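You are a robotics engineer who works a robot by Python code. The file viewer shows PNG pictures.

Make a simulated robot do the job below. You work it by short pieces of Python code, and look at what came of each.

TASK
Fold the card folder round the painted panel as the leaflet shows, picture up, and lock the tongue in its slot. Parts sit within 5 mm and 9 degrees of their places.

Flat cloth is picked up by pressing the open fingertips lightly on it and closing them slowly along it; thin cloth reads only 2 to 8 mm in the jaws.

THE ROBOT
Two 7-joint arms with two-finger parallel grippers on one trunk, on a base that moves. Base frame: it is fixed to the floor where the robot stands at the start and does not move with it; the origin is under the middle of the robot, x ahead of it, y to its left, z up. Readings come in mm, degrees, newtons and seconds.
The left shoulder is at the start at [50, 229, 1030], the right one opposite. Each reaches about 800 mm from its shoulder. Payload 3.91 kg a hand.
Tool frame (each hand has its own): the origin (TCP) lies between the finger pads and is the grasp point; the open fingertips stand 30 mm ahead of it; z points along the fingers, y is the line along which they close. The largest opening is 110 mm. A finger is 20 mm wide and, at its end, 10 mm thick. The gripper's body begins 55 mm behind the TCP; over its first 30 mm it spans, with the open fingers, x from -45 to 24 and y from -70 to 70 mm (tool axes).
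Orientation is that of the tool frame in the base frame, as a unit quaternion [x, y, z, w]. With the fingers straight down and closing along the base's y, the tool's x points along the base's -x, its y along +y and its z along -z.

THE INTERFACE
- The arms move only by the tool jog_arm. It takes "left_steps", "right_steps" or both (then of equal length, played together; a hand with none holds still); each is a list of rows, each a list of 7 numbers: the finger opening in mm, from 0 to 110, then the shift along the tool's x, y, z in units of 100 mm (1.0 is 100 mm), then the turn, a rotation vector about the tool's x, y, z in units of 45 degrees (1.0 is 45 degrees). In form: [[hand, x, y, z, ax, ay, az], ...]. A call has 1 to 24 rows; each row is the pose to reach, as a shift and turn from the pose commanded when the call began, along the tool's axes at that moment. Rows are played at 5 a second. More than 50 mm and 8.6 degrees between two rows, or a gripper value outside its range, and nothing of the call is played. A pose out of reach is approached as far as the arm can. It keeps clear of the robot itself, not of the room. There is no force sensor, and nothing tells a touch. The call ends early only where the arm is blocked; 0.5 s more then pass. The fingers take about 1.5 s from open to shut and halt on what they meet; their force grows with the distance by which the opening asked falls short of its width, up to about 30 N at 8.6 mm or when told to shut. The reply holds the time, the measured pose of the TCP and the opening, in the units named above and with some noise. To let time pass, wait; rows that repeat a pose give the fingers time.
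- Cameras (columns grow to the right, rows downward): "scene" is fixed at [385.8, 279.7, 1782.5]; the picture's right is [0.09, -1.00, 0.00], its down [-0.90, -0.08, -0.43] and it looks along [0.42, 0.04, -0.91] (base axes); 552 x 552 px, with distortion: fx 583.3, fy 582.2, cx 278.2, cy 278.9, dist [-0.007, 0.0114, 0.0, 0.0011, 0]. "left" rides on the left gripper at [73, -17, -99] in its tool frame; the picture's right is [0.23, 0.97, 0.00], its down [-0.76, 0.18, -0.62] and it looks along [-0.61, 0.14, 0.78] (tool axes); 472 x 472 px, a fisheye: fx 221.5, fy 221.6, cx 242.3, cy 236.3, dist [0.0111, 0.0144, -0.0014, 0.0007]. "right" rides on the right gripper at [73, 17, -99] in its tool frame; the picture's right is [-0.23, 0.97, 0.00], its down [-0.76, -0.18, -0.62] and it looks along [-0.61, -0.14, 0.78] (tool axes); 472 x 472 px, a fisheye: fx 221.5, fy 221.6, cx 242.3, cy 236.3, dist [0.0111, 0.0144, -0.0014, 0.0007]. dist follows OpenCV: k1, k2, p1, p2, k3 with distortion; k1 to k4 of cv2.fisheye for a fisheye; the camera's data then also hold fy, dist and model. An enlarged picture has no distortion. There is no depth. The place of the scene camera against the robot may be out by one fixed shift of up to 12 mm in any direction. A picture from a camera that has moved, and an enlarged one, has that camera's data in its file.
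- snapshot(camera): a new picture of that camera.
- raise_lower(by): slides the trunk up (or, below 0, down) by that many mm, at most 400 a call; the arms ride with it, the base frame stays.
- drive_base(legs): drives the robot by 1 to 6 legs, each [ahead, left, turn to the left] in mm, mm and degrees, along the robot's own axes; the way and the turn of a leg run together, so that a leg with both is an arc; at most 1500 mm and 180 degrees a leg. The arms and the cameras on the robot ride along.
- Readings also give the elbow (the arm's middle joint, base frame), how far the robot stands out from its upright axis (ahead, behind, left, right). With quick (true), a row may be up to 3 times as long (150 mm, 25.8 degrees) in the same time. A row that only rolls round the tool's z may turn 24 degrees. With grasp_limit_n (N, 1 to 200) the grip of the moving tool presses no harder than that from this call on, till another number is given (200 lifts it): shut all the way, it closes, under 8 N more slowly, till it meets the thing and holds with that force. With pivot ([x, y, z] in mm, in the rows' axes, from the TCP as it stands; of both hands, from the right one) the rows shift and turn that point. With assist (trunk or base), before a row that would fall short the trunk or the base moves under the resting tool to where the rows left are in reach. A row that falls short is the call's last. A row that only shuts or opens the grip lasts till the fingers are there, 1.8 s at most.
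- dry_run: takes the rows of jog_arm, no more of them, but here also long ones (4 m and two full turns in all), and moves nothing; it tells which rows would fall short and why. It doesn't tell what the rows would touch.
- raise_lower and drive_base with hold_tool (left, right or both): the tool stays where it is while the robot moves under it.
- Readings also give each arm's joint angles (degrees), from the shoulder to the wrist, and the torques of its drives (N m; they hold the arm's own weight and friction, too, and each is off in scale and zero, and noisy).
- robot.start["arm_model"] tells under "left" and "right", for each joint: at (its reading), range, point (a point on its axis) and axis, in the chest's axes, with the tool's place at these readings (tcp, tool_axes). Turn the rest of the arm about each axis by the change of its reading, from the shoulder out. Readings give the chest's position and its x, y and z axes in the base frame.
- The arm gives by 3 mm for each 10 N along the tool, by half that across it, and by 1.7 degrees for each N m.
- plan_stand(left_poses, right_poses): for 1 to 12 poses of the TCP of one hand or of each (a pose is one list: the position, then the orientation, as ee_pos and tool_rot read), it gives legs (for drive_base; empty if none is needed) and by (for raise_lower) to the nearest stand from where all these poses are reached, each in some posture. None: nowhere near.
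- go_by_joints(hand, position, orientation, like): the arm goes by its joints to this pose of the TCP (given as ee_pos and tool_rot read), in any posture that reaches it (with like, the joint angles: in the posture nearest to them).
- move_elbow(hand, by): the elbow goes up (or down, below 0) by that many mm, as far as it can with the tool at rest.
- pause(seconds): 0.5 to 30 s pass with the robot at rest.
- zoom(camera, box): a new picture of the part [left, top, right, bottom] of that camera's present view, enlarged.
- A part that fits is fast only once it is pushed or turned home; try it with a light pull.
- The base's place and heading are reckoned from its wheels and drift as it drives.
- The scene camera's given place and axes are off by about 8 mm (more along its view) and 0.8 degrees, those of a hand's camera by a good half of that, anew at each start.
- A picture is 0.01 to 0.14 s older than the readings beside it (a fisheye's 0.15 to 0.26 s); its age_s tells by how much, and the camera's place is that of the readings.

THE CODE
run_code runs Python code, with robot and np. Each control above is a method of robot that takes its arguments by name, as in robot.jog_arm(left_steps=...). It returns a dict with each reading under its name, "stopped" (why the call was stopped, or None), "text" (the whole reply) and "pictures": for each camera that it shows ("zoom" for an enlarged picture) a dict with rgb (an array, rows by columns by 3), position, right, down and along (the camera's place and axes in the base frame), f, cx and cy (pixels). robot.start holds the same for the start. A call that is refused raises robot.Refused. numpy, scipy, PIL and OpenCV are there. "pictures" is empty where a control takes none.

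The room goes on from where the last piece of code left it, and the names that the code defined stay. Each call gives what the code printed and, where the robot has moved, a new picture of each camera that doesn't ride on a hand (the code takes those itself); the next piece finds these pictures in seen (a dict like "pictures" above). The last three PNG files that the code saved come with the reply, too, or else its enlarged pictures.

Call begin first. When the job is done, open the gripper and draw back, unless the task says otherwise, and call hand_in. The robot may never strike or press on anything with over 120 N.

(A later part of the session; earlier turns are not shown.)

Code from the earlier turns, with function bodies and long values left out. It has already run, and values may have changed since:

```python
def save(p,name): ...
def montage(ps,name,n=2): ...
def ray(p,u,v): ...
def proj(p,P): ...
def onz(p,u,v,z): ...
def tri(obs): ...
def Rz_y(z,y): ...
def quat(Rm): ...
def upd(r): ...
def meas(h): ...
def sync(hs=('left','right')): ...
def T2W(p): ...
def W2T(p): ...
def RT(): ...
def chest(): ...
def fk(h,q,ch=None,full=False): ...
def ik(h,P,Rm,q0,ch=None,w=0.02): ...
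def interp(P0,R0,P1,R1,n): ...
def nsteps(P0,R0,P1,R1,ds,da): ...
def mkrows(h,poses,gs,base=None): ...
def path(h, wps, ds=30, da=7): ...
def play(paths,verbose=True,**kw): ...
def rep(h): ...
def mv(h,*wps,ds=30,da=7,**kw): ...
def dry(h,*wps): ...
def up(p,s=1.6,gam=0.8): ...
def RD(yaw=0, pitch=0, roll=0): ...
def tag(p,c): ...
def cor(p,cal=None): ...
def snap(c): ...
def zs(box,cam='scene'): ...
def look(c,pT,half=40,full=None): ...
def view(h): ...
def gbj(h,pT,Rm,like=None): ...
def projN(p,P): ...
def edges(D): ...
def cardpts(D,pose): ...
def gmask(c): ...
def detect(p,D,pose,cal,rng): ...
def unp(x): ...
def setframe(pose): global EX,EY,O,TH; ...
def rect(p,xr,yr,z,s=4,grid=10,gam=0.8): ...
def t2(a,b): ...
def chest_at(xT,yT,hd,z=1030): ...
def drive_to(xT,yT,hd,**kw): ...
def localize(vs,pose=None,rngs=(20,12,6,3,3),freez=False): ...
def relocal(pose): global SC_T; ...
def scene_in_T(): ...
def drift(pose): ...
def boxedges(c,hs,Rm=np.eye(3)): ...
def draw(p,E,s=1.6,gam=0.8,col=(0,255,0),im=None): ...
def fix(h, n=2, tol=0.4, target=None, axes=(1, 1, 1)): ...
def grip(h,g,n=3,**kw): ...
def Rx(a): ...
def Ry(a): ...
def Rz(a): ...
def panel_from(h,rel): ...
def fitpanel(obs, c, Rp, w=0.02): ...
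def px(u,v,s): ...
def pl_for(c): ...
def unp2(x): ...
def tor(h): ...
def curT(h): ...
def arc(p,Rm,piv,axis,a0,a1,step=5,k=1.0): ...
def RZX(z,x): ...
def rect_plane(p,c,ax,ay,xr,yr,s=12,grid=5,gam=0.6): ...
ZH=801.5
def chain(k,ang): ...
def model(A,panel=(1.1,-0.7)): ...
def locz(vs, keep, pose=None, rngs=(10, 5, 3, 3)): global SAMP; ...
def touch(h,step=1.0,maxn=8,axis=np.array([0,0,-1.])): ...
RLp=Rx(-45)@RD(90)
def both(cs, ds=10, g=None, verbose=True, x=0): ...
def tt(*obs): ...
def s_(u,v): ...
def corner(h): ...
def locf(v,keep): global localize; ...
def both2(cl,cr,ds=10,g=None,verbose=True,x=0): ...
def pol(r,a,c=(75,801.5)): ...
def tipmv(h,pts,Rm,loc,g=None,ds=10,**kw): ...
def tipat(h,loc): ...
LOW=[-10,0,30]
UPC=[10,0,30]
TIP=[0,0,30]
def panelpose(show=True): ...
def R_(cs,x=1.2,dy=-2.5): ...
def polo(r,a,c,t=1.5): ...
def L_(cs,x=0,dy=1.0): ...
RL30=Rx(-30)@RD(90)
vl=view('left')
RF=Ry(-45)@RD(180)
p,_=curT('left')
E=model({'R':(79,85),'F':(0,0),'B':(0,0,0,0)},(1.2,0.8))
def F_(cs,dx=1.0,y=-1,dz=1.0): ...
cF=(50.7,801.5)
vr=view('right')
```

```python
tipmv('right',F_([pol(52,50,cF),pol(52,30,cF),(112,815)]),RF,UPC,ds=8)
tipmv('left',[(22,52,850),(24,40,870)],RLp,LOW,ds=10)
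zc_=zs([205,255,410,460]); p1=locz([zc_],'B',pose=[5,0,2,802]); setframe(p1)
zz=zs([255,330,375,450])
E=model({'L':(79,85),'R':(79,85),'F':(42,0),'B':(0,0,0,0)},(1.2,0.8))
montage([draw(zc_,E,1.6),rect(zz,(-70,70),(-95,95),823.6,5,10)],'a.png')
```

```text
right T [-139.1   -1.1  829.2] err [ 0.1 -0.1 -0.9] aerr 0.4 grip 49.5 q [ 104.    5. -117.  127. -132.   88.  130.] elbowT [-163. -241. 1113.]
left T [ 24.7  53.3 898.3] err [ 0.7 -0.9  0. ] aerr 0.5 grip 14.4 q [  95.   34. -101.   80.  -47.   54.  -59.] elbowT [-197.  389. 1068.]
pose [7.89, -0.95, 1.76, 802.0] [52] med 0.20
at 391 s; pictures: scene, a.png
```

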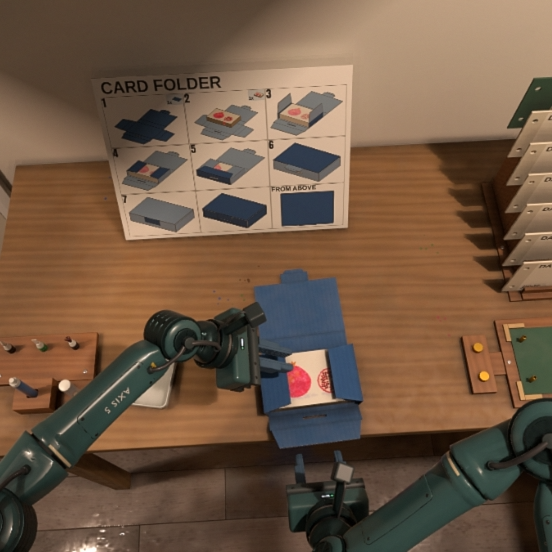

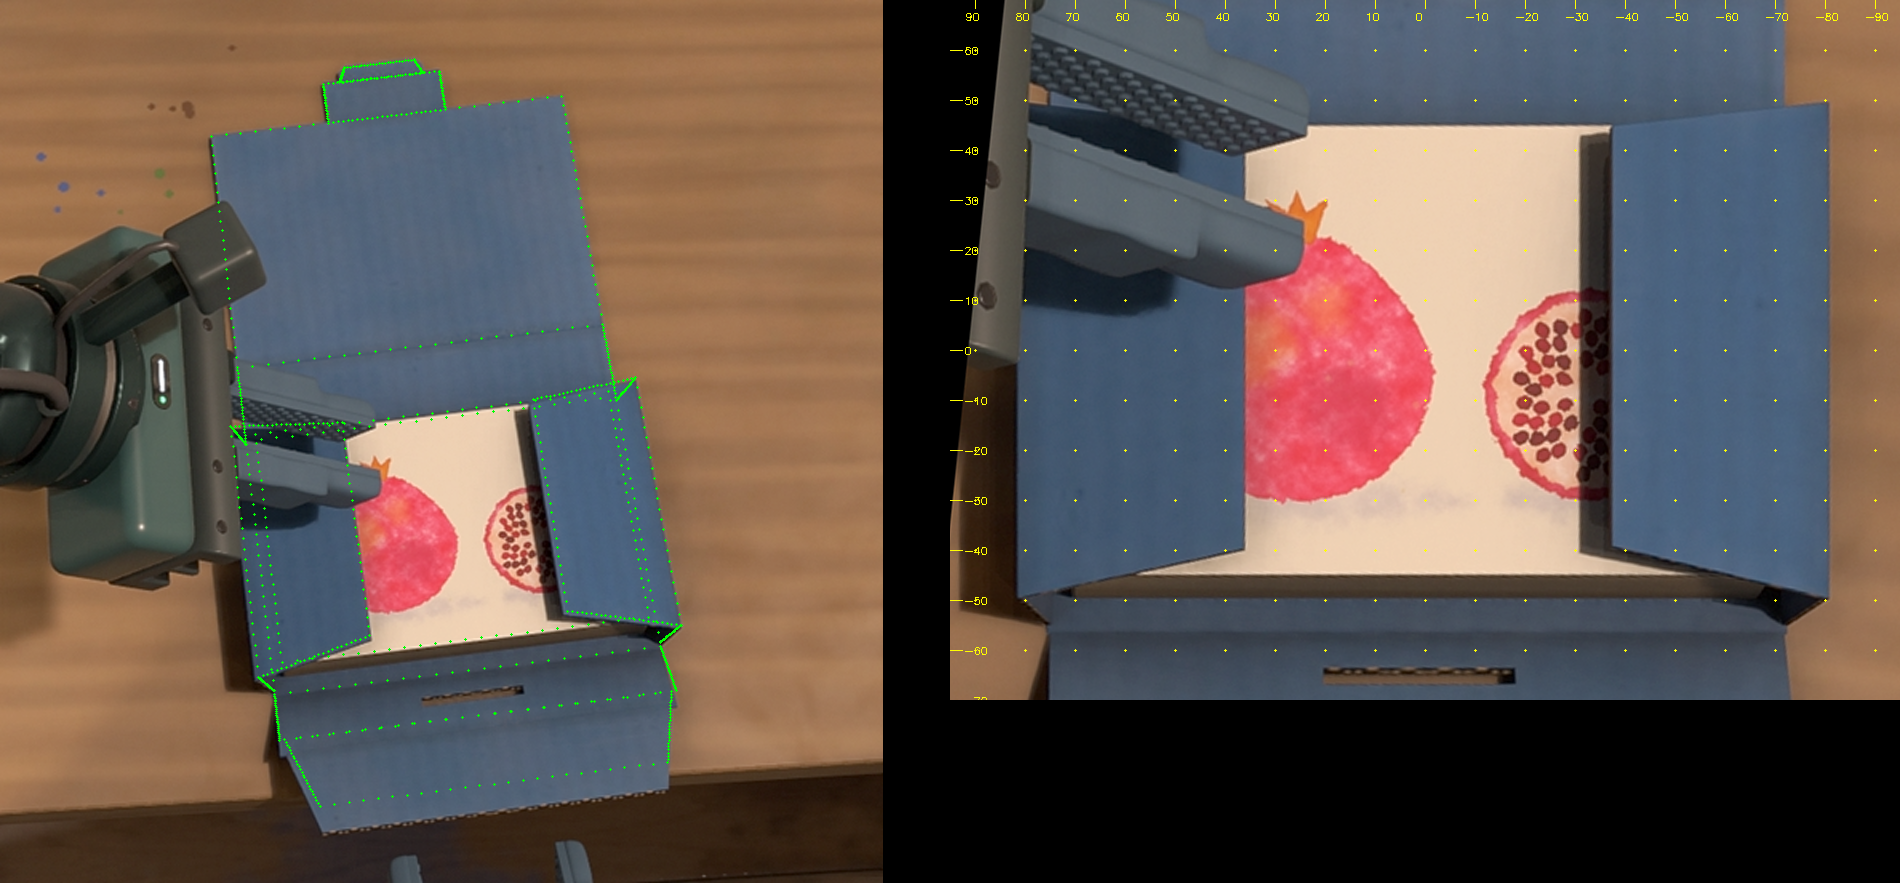

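```python
RH=Ry(8)@RD(180); print(RH)
dry('left',([10,40,920],RD(120)),(np.array([18,0,870])-RH@TIP,RH),(np.array([18,0,825])-RH@TIP,RH))
mv('left',([10,40,920],RD(120),86),(np.array([16,0,870])-RH@TIP,RH))
vl=view('left'); p2=locz([vl],'B')
tipmv('left',[(16+p2[0],p2[1],845),(16+p2[0],p2[1],829)],RH,TIP,ds=6)
print(touch('left',1.2,8)); print(tipat('left',TIP))
p,_=curT('left'); mv('left',(p+[0,0,-3.5],None)); print(tor('left'))
vl=view('left'); vr=view('right')
montage([up(vl,1.8),draw(vr,model({'L':(87,99),'R':(87,99),'F':(30,0)},(0,0.8)),1.8)],'a.png')
```

```text
[[ 1.  -0.  -0.1]
 [-0.  -1.   0. ]
 [-0.1  0.  -1. ]]
every row is in reach
left T [ 20.9   0.9 901.8] err [0.7 0.9 2.1] aerr 0.1 grip 85.5 q [ 110.   -3. -125.   51.  -45.   83.   44.] elbowT [-169.  201. 1142.]
pose [0.62, 2.97, -0.72, 802.0] [32] med 0.40
left T [ 20.4   3.4 858.7] err [-0.4  0.5 -0. ] aerr 0.3 grip 85.5 q [ 106.   -3. -126.   52.  -47.   79.   44.] elbowT [-167.  200. 1122.]
[ 20.8   3.  857.5] [ 19.4   2.5 857.5] [14.2  1.6  2.5 -1.8  0.   0.1 -0.1]
[ 20.8   3.  856.3] [ 19.4   2.5 857.3] [13.6  1.3  2.4 -1.6 -0.1 -0.  -0. ]
[ 20.8   3.  855.1] [ 19.3   2.6 857.1] [11.9  0.9  2.  -1.4 -0.2 -0.1 -0.1]
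True
[ 15.2   2.6 827.4]
left T [ 19.5   2.5 856.7] err [-1.3 -0.5  5.1] aerr 0.3 grip 85.4 q [ 106.   -3. -126.   52.  -47.   78.   44.] elbowT [-167.  200. 1122.]
[ 9.3  0.7  1.2 -0.7 -0.4 -0.4 -0. ]
at 400 s; pictures: scene, a.png
```

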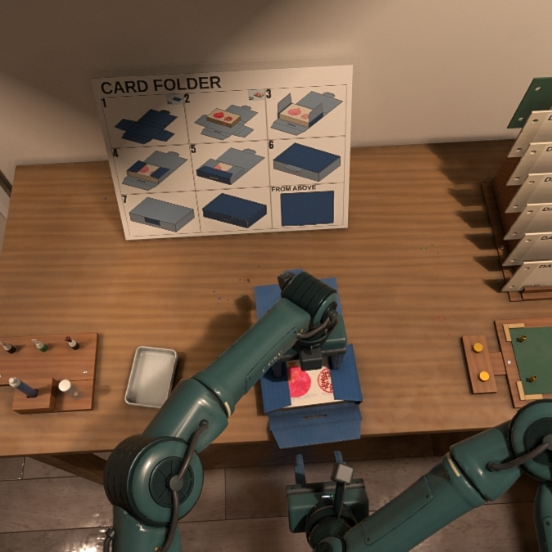

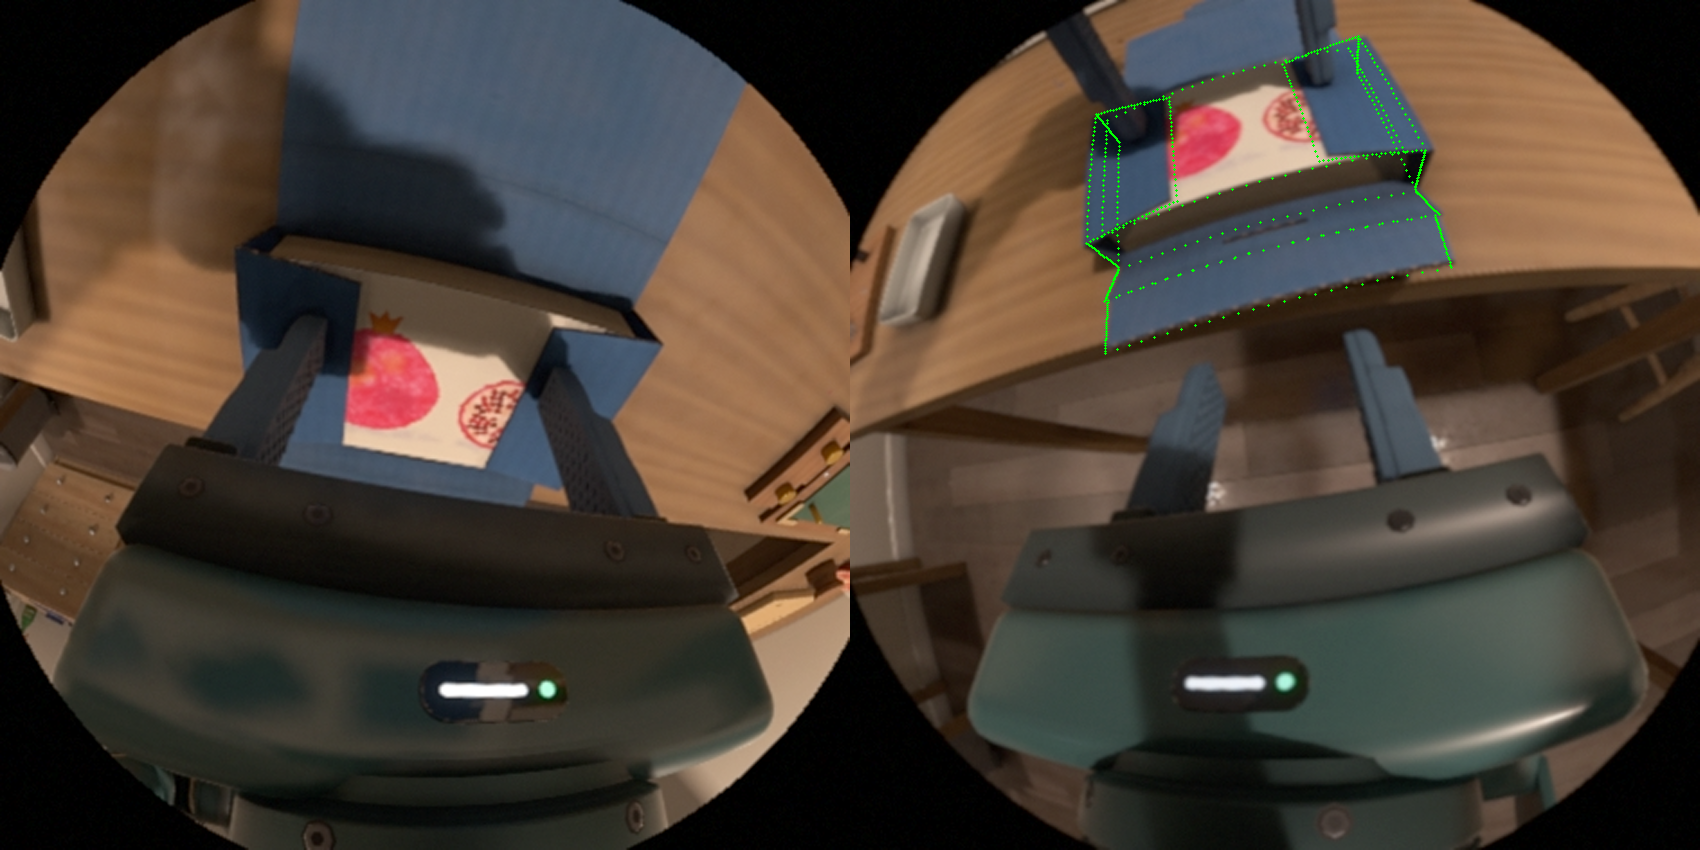

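```python
tipmv('right',F_([(108,818),(100,819)],dx=0),RF,UPC,ds=6)
tipmv('right',F_([pol(54,a,cF) for a in np.linspace(24,100,20)],dx=0),RF,UPC,ds=6)
vr=view('right'); vl=view('left'); rep('left'); print(tipat('right',UPC))
zc_=zs([205,255,410,460]); p1=locz([zc_],'B')
E=model({'L':(87,99),'R':(87,99),'F':(93,12)},None)
montage([draw(vr,E,1.6),draw(vl,E,1.6),draw(zs([245,330,385,470]),E,1.4)],'a.png',2)
```

```text
right T [-127.4   -1.6  834.2] err [ 0.9 -0.6  0.1] aerr 0.2 grip 49.5 q [ 105.    8. -118.  125. -134.   84.  126.] elbowT [-179. -250. 1120.]
right T [-69.7  -1.1 869.5] err [-0.1 -0.1 -0.3] aerr 0.2 grip 49.5 q [ 108.   12. -115.  117. -129.   76.  114.] elbowT [-190. -274. 1136.]
left T [ 19.9   2.3 856.7] err [-0.9 -0.6  5.1] aerr 0.3 grip 85.5 q [ 106.   -3. -126.   52.  -47.   79.   44.] elbowT [-167.  201. 1119.]
[-41.2  -1.2 855.4]
pose [0.2, 0.12, 0.06, 802.0] [31] med 0.25
at 407 s; pictures: scene, a.png
```

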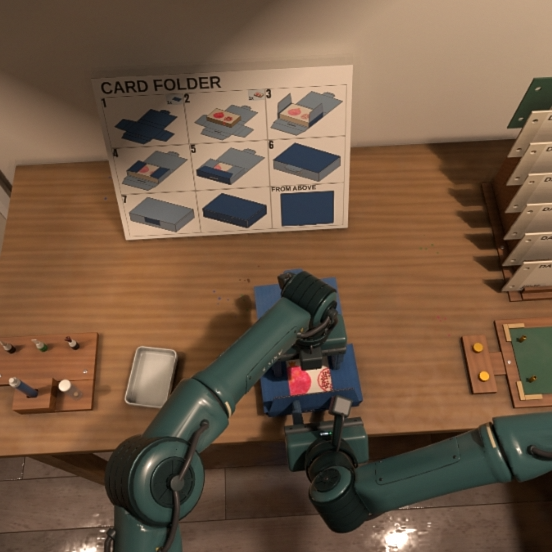

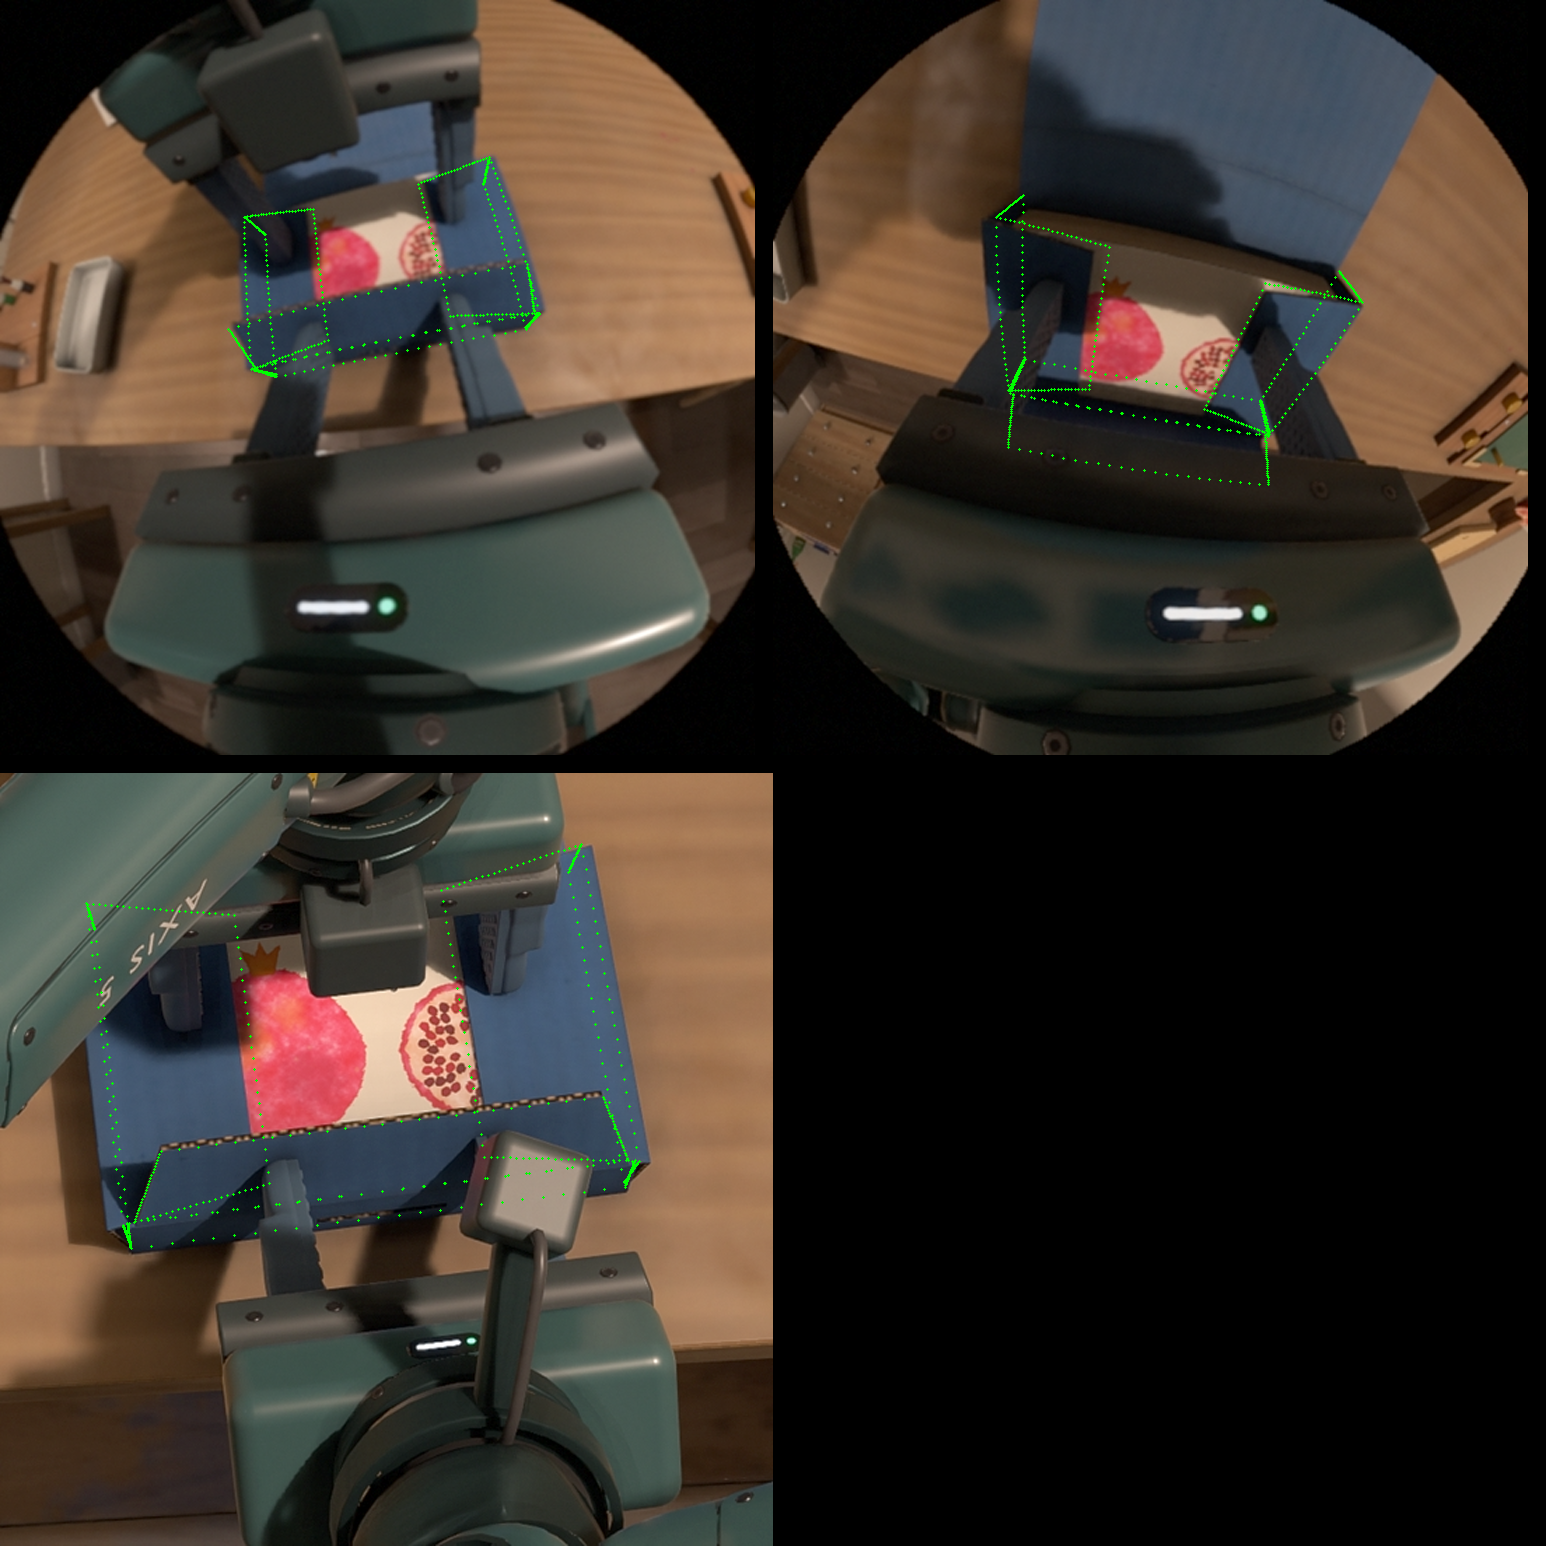

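```python
c2=(48.9,830)
csC=[polo(r,a,c2) for r,a in zip(np.linspace(28,39,7),np.linspace(110,135,7))]
csD=[polo(r,a,c2) for r,a in zip(np.linspace(19.5,27,11),np.linspace(139,180,11))]
tipmv('right',F_(csC,dx=0),RF,UPC,ds=5)
tipmv('right',F_(csD,dx=0),RF,LOW,ds=5)
print(touch('right',1.0,5)); print(tipat('right',LOW))
vr=view('right'); vl=view('left'); rep('left')
E=model({'L':(83,102),'R':(83,102),'F':(93,88)},None)
montage([draw(vr,E,1.8),draw(zs([245,330,385,470]),E,1.6)],'a.png',2)
```

```text
right T [-50.6  -1.1 874.7] err [ 0.1 -0.1  0.9] aerr 0.3 grip 49.9 q [ 108.   12. -115.  114. -128.   74.  111.] elbowT [-191. -271. 1135.]
right T [-35.1  -1.3 861.1] err [ 0.9 -0.3  0.3] aerr 0.3 grip 49.9 q [ 107.   12. -117.  110. -130.   72.  110.] elbowT [-187. -270. 1126.]
[-36.   -1.  859.8] [-35.6  -0.7 860.6] [11.6  1.7  3.9 -1.  -0.4  0.1  0.1]
[-36.   -1.  858.8] [-35.6  -1.2 860.3] [11.8  1.8  4.  -1.  -0.3  0.1  0.1]
[-36.   -1.  857.8] [-35.4  -1.5 860.1] [11.8  1.8  4.  -1.1 -0.3  0.1  0.1]
True
[-21.   -1.5 831.9]
left T [ 20.8   0.8 856.4] err [-0.  -2.2  4.8] aerr 0.3 grip 85.6 q [ 106.   -3. -126.   51.  -47.   79.   44.] elbowT [-167.  201. 1119.]
at 413 s; pictures: scene, a.png
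```

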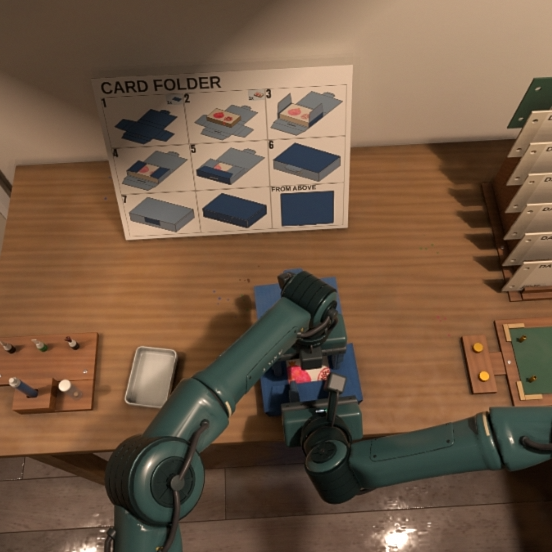

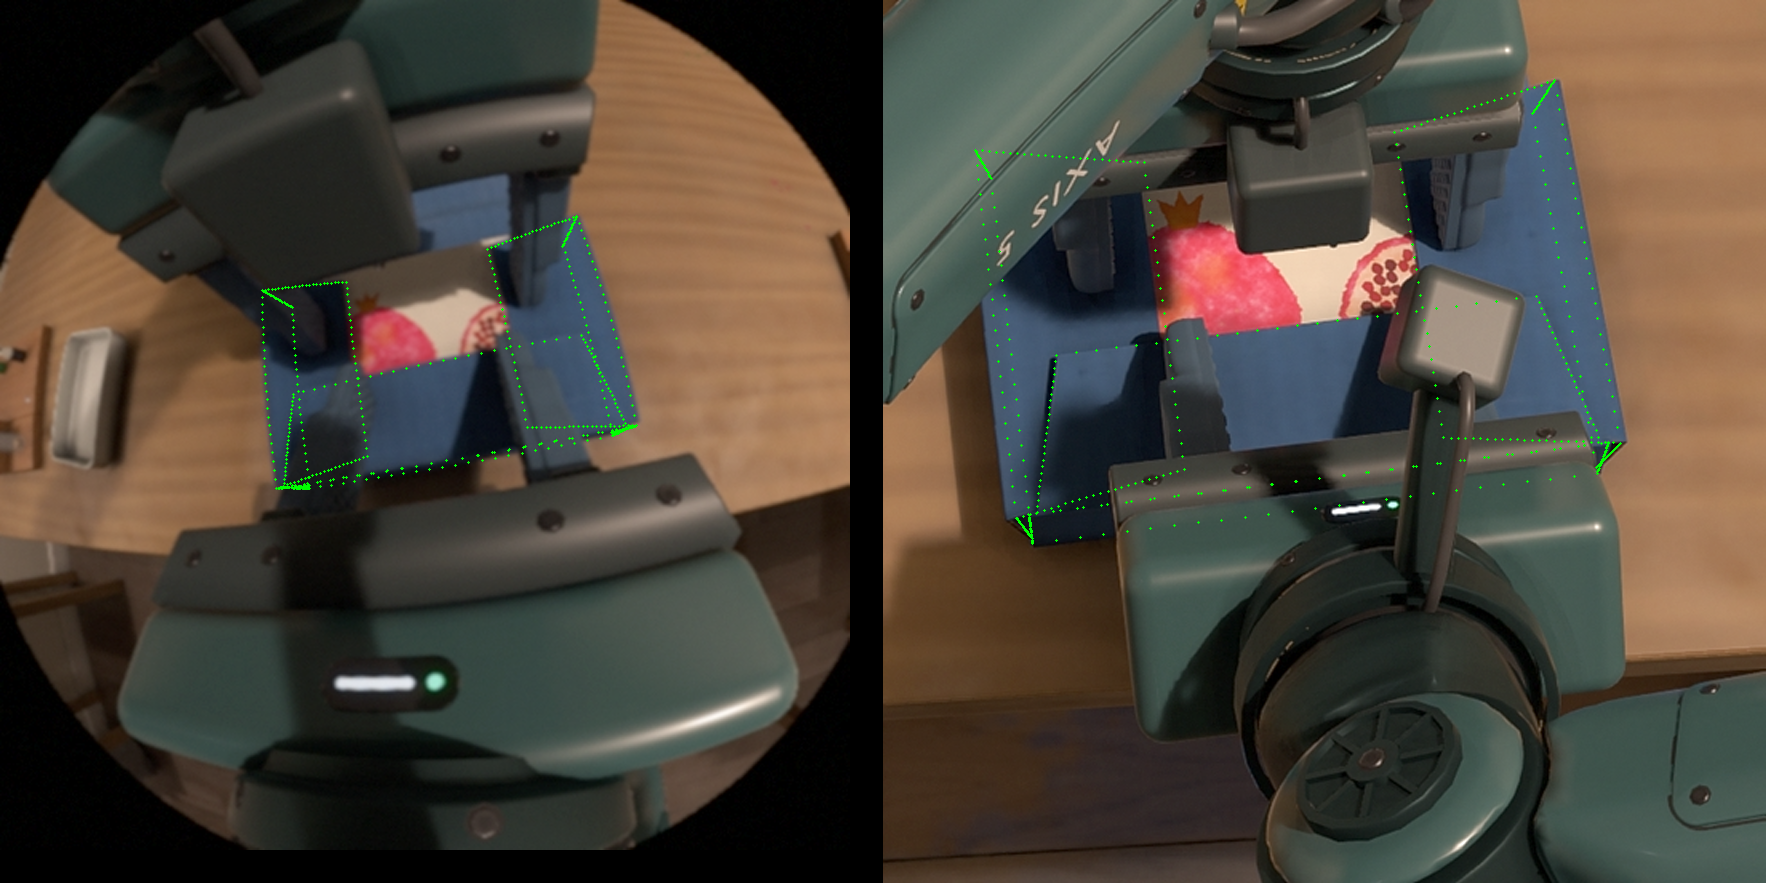

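```python
p,_=curT('right'); mv('right',(p+[-2,0,-2.5],None)); print(tipat('right',LOW),tor('right'))
upd(robot.pause(seconds=2))
tipmv('left',[(17,2,840),(17,2,890)],RH,TIP,ds=10)
tipmv('right',F_([(25,838),(35,860),(60,885)],dx=0),RF,LOW,ds=8)
mv('left',([10,130,930],RD(120),40))
tipmv('right',F_([(120,860)],dx=0),RF,LOW,ds=20)
vr=view('right'); zc_=zs([205,255,410,460]); p1=locz([zc_],'B'); setframe(p1)
E=model({'L':(79,85),'R':(79,85),'F':(74,68)},(0.1,0.8))
zz=zs([245,330,385,470])
montage([draw(look('right',[-20,0,825],100,vr),E,1.8),draw(zz,E,1.6)],'a.png',2)
```

```text
right T [-38.4  -1.8 857.6] err [-0.3 -0.8  2.3] aerr 0.4 grip 49.9 q [ 106.   12. -117.  111. -130.   72.  111.] elbowT [-187. -270. 1124.]
[-24.   -1.8 829.4] [11.   2.1  3.5 -0.2  0.1 -0.1  0.1]
left T [ 21.    0.5 920.3] err [-0.2 -1.5  0.6] aerr 0.3 grip 85.7 q [ 111.   -3. -124.   49.  -46.   86.   44.] elbowT [-176.  200. 1148.]
right T [-74.8  -1.6 914.7] err [-0.6 -0.6  0.4] aerr 0.2 grip 49.9 q [ 113.   14. -111.  118. -122.   78.  111.] elbowT [-201. -280. 1161.]
left T [ 10.5 131.4 930.5] err [0.5 1.4 0.5] aerr 0.3 grip 40.1 q [ 117.   24. -119.   80.  -63.   79.  -11.] elbowT [-198.  342. 1169.]
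right T [-133.4   -3.1  889.6] err [ 0.8 -2.1  0.3] aerr 0.4 grip 49.9 q [ 112.   11. -112.  128. -125.   84.  122.] elbowT [-194. -263. 1154.]
pose [5.81, 0.02, 0.02, 802.0] [55] med 0.31
at 425 s; pictures: scene, a.png
```

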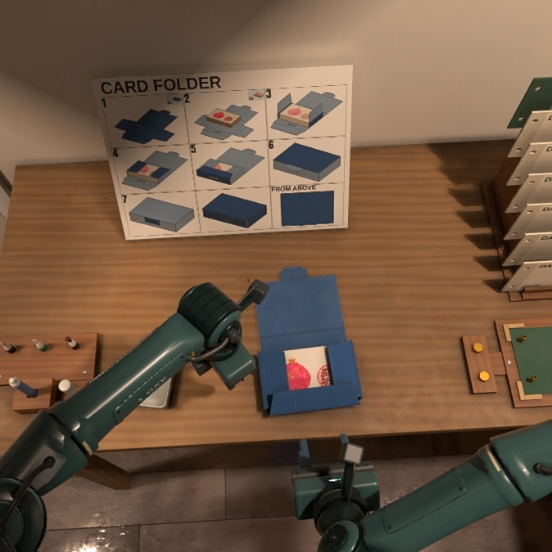

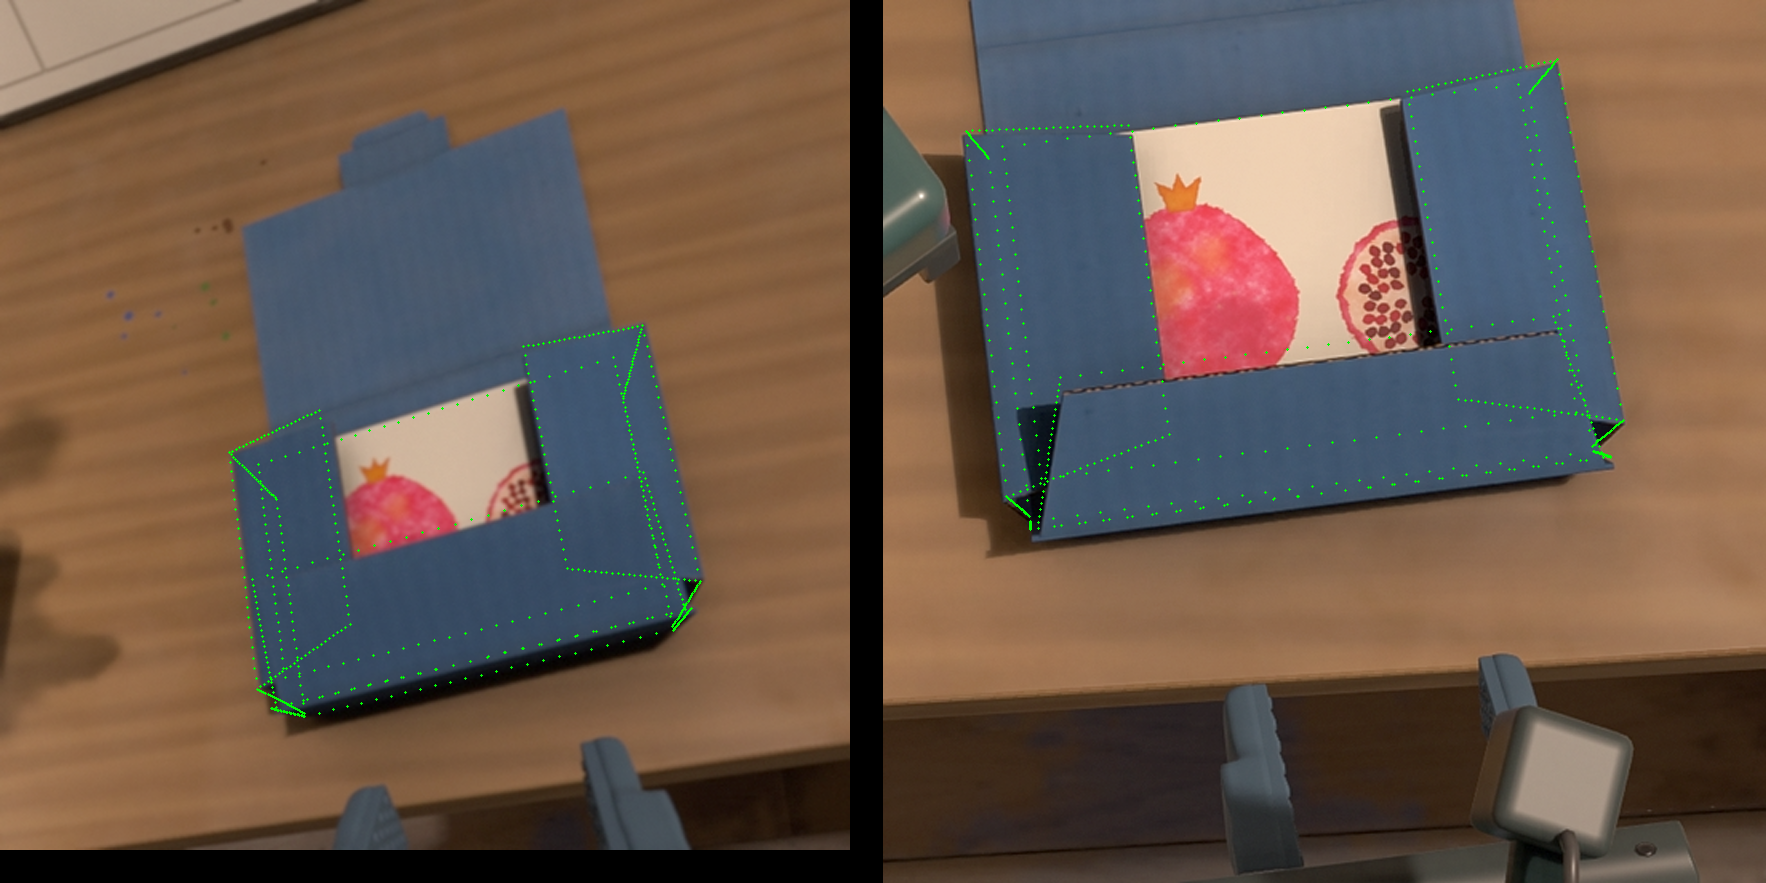

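```python
mv('right',([-90,-40,960],RD(180)))
RL55=Rx(-55)@RD(90)
tipmv('left',[(-150,110,900)],RL55,LOW,g=6,ds=25)
drive_to(-385,45,0)
tipmv('left',[(-20,110,885)],RL55,LOW,ds=25)
vl=view('left'); p2=locz([vl],'B')
mv('right',([130,0,930],RD(180),70))
vr=view('right'); p3=locz([vr],'B')
dry('right',([199,0,831],RD(180)),([80,0,950],Ry(-60)@RD(180)))
montage([up(vl,1.8),up(vr,1.8)],'a.png')
```

```text
right T [-89.  -40.9 959.4] err [ 1.  -0.9 -0.6] aerr 0.4 grip 49.9 q [111.  21. -98.  94. -70.  89.  69.] elbowT [-212. -318. 1145.]
left T [-150.7  128.7  925. ] err [-0.7 -0.1 -0.4] aerr 0.4 grip 5.6 q [  99.   69. -104.  124.  -48.   42.  -55.] elbowT [-332.  521. 1064.]
None
robotT [-384.1   45.  1048.3] -0.25766443754616475
left T [-20.3 129.8 908.9] err [-0.3  0.9 -1.5] aerr 0.2 grip 5.6 q [  98.   62. -105.  126.  -53.   36.  -50.] elbowT [-169.  540. 1064.]
pose [3.51, 0.29, -0.01, 802.0] [58] med 0.17
right T [129.4   2.5 929.5] err [-0.6  2.5 -0.5] aerr 0.2 grip 69.5 q [ 105.   16. -100.   77.  -74.   88.   60.] elbowT [ -41. -250. 1127.]
pose [3.75, -1.4, 0.11, 802.0] [54] med 0.41
every row is in reach
at 435 s; pictures: scene, a.png
```

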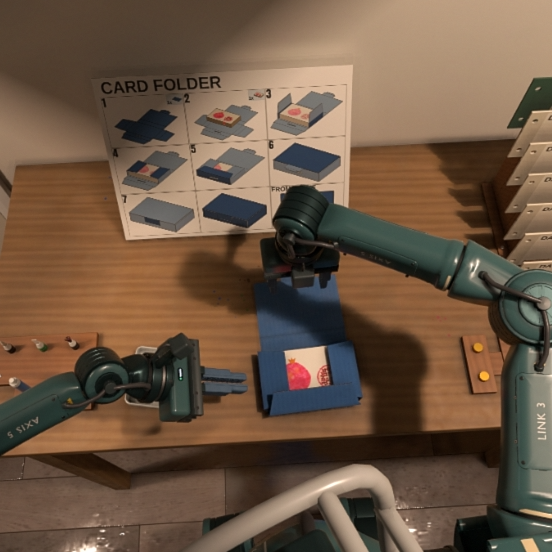

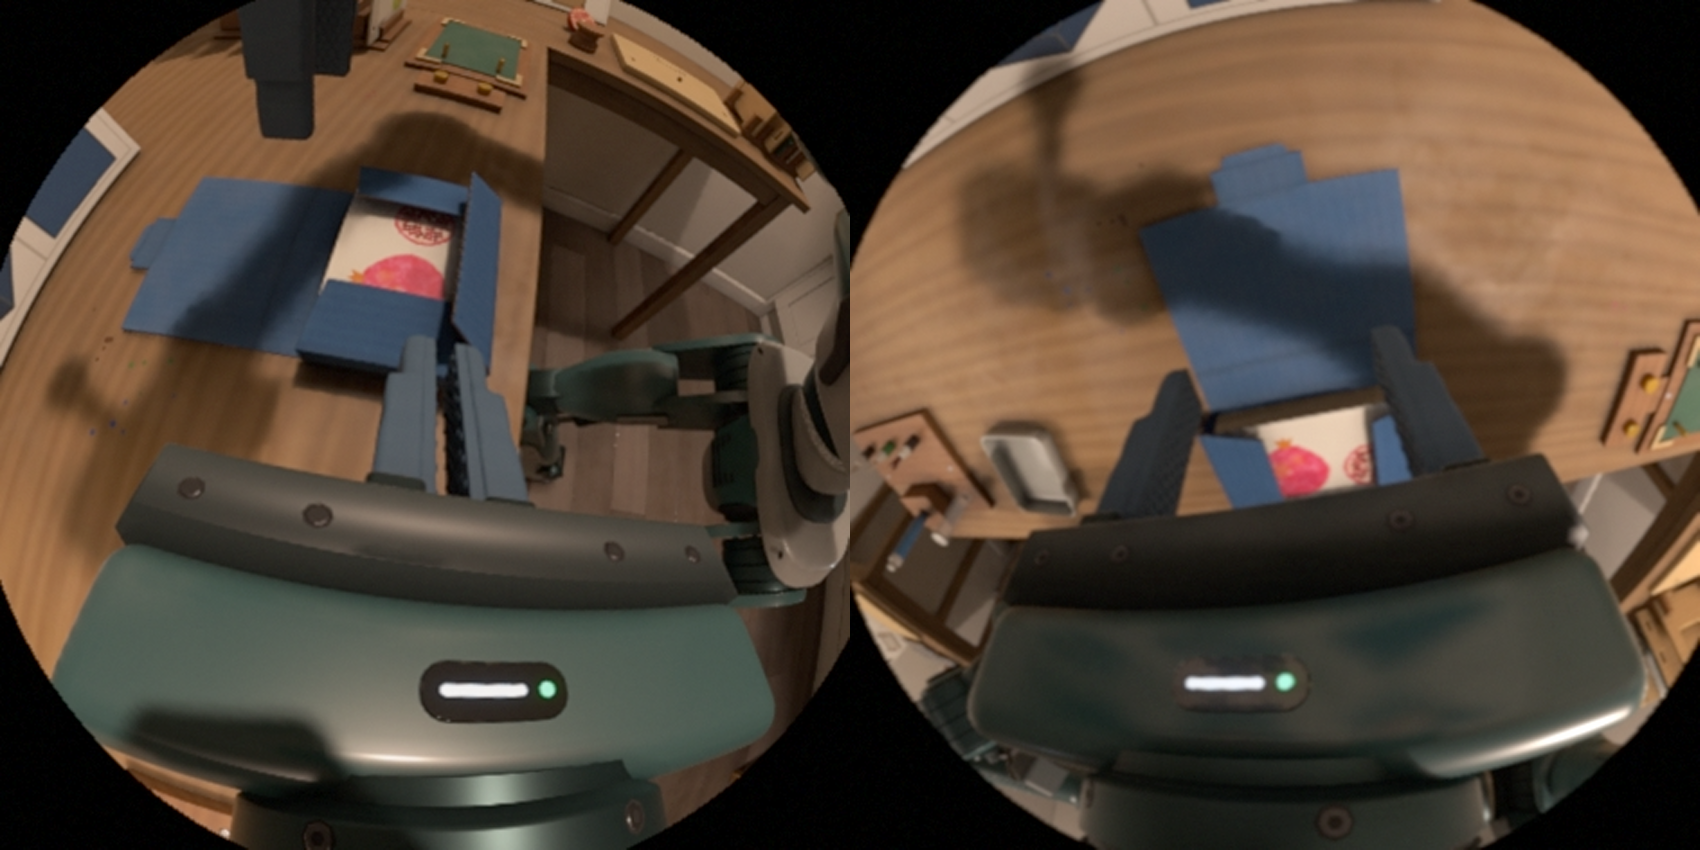

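```python
drift(np.array([3.6,-0.5,0.05,802]))
tipmv('left',[(-34,25,880),(-34,25,860)],RL55,LOW,g=0,ds=20)
tipmv('left',[(-30,25,848),(-25,25,838),(-22,25,832)],RL55,LOW,ds=4)
print(touch('left',1.2,8)); p,_=curT('left'); mv('left',(p+[0,0,-2.5],None)); print(tor('left'))
mv('right',([197,0,860],RD(180),66),([197,0,838],None),ds=20)
vr=view('right'); p3=locz([vr],'B'); zc_=zs([205,255,410,460]); p1=locz([zc_],'B')
vl=view('left')
montage([draw(look('right',[195,0,802],80,vr),model({'B':(0,0,0,0)},None),1.8),up(vl,1.8)],'a.png')
```

```text
left T [-31.9  44.7 883.6] err [ 2.1  0.8 -1.8] aerr 0.3 grip 0.1 q [ 102.   44. -115.  125.  -66.   19.  -31.] elbowT [-103.  476. 1089.]
left T [-21.7  43.7 857.3] err [ 0.3 -0.2 -0.1] aerr 0.2 grip 0.1 q [  97.   43. -114.  122.  -66.   19.  -35.] elbowT [ -99.  476. 1065.]
[-22.   43.8 856.2] [-22.   46.  857.1] [ 9.4  0.1  3.7  0.8 -0.1 -0.4 -0.1]
[-22.   43.8 855. ] [-24.1  46.1 854.4] [ 9.4  0.3  3.6  0.8  0.1 -0.3 -0.1]
[-22.   43.8 853.8] [-22.8  45.6 854.5] [ 8.6  0.5  2.9  0.9 -0.1 -0.1 -0.1]
[-22.   43.8 852.6] [-22.8  45.6 854.4] [ 8.4  0.1  2.9  0.7 -0.2 -0.  -0.1]
True
left T [-22.4  45.2 854.1] err [-0.4  1.3  4. ] aerr 0.5 grip 0.1 q [  96.   43. -114.  122.  -66.   18.  -36.] elbowT [ -97.  473. 1064.]
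[ 6.8  0.3  1.5  0.6 -0.3  0.6 -0.1]
right T [196.9   1.1 837.6] err [-0.1  1.1 -0.4] aerr 0.0 grip 65.4 q [  94.    6. -103.   53.  -79.   82.   46.] elbowT [ -28. -195. 1062.]
pose [-2.13, -1.12, -0.16, 802.0] [9] med 0.76
pose [-0.0, -0.02, 0.03, 802.0] [63] med 0.38
at 445 s; pictures: scene, a.png
```

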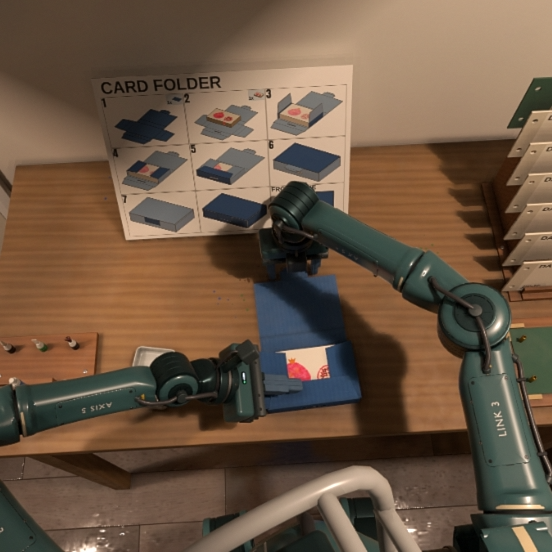

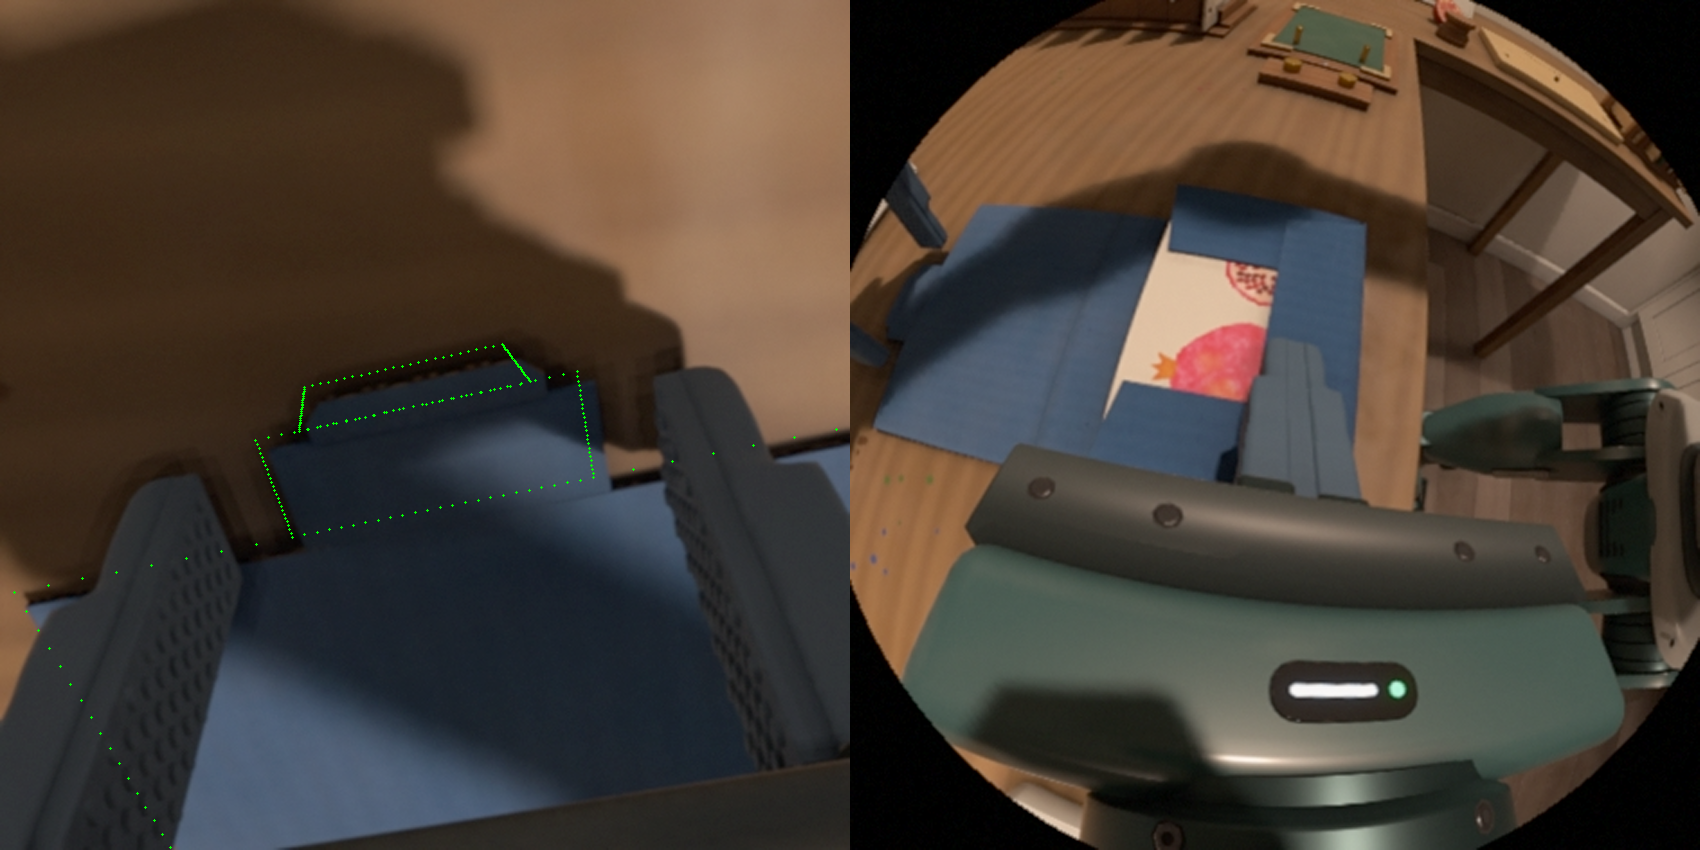

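```python
mv('right',([197,-2.8,836],None),([197,-2.8,832.5],None),ds=3)
print(touch('right',1.0,7))
p,_=curT('right'); m=W2T(meas('right')[0]); mv('right',([p[0],p[1],m[2]-1.2],None))
grip('right',0,n=6,grasp_limit_n=5)
vr=view('right'); 
montage([up(look('right',[195,0,802],80,vr),1.8,0.6)],'a.png',1)
```

```text
right T [194.4  -3.  833.7] err [-2.6 -0.2  1.2] aerr 0.2 grip 65.4 q [  94.    7. -104.   54.  -79.   82.   46.] elbowT [ -29. -202. 1060.]
[197.   -2.8 831.5] [193.8  -1.8 831.6] [16.8  1.9  4.1 -0.6  0.1 -0.2  0.1]
[197.   -2.8 830.5] [195.1  -2.7 830.6] [16.6  1.   4.1 -1.1  0.  -0.2  0. ]
[197.   -2.8 829.5] [195.2  -2.8 830.4] [16.4  1.8  3.8 -0.2  0.2 -0.1  0.1]
[197.   -2.8 828.5] [195.1  -2.8 830.4] [14.7  1.4  3.5 -0.4  0.1 -0.2  0.1]
True
right T [195.1  -2.8 830.4] err [-1.9  0.   1.2] aerr 0.1 grip 65.4 q [  94.    7. -104.   54.  -79.   82.   46.] elbowT [ -26. -204. 1058.]
right T [194.6  -2.4 830.4] err [-2.4  0.4  1.2] aerr 0.3 grip 49.2 q [  94.    7. -104.   54.  -79.   81.   46.] elbowT [ -26. -204. 1058.]
at 452 s; pictures: scene, a.png
```

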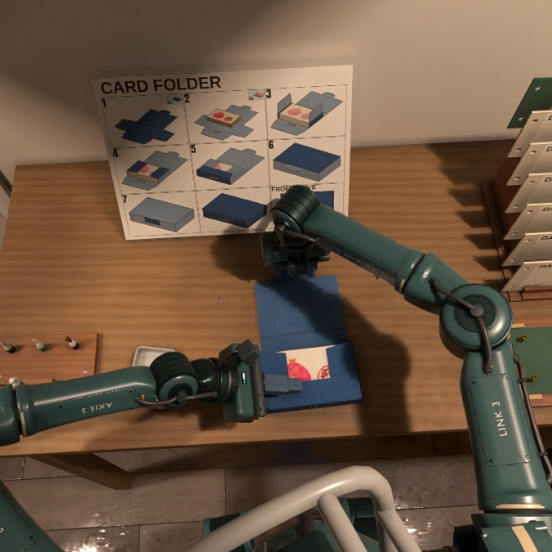

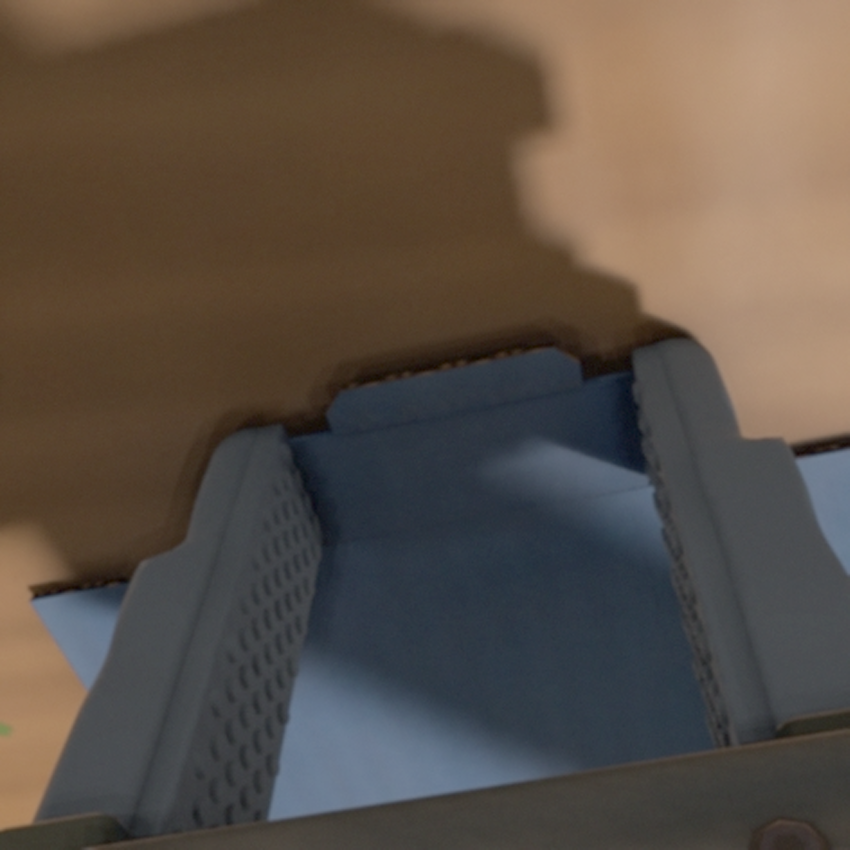

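```python
def B3(t1,t2):
    a=np.radians(t1); b=np.radians(t1+t2)
    return np.array([50.7+31.3*np.cos(a)+103.7*np.cos(b),0,ZH+31.3*np.sin(a)+103.7*np.sin(b)])
class TabGrip:
    def __init__(s,h,t1,t2,off,p=None):
        P,Rm=meas(h); s.h=h; s.p=W2T(P) if p is None else np.array(p,float); s.R=curT(h)[1]; s.off=np.array(off,float); s.rel=s.p-(B3(t1,t2)+s.off)
    def pose(s,t1,t2,phi):
        Q=Ry(-phi); return (B3(t1,t2)+s.off+Q@s.rel,Q@s.R)
    def go(s,keys,n=4,**kw):
        wps=[]
        for a,b in zip(keys[:-1],keys[1:]):
            for t in np.linspace(0,1,n+1)[1:]: wps.append(s.pose(*(np.array(a)+(np.array(b)-np.array(a))*t)))
        return mv(s.h,*wps,ds=12,**kw)
G=TabGrip('right',0,0,[-1.5,0,0],p=[195,-2.6,830.6])
G.go([(0,0,0),(3,4,7),(8,9,17)])
vl=view('left')
montage([draw(vl,model({'B':(8,9,0,0)},None),1.8),up(look('right',B3(8,9),80),1.8,0.6)],'a.png')
```

```text
right T [179.5  -2.1 866.3] err [-1.7  0.5 -0.9] aerr 0.4 grip 49.2 q [ 101.   16. -106.   79.  -92.   71.   65.] elbowT [ -39. -251. 1100.]
at 454 s; pictures: scene, a.png
```

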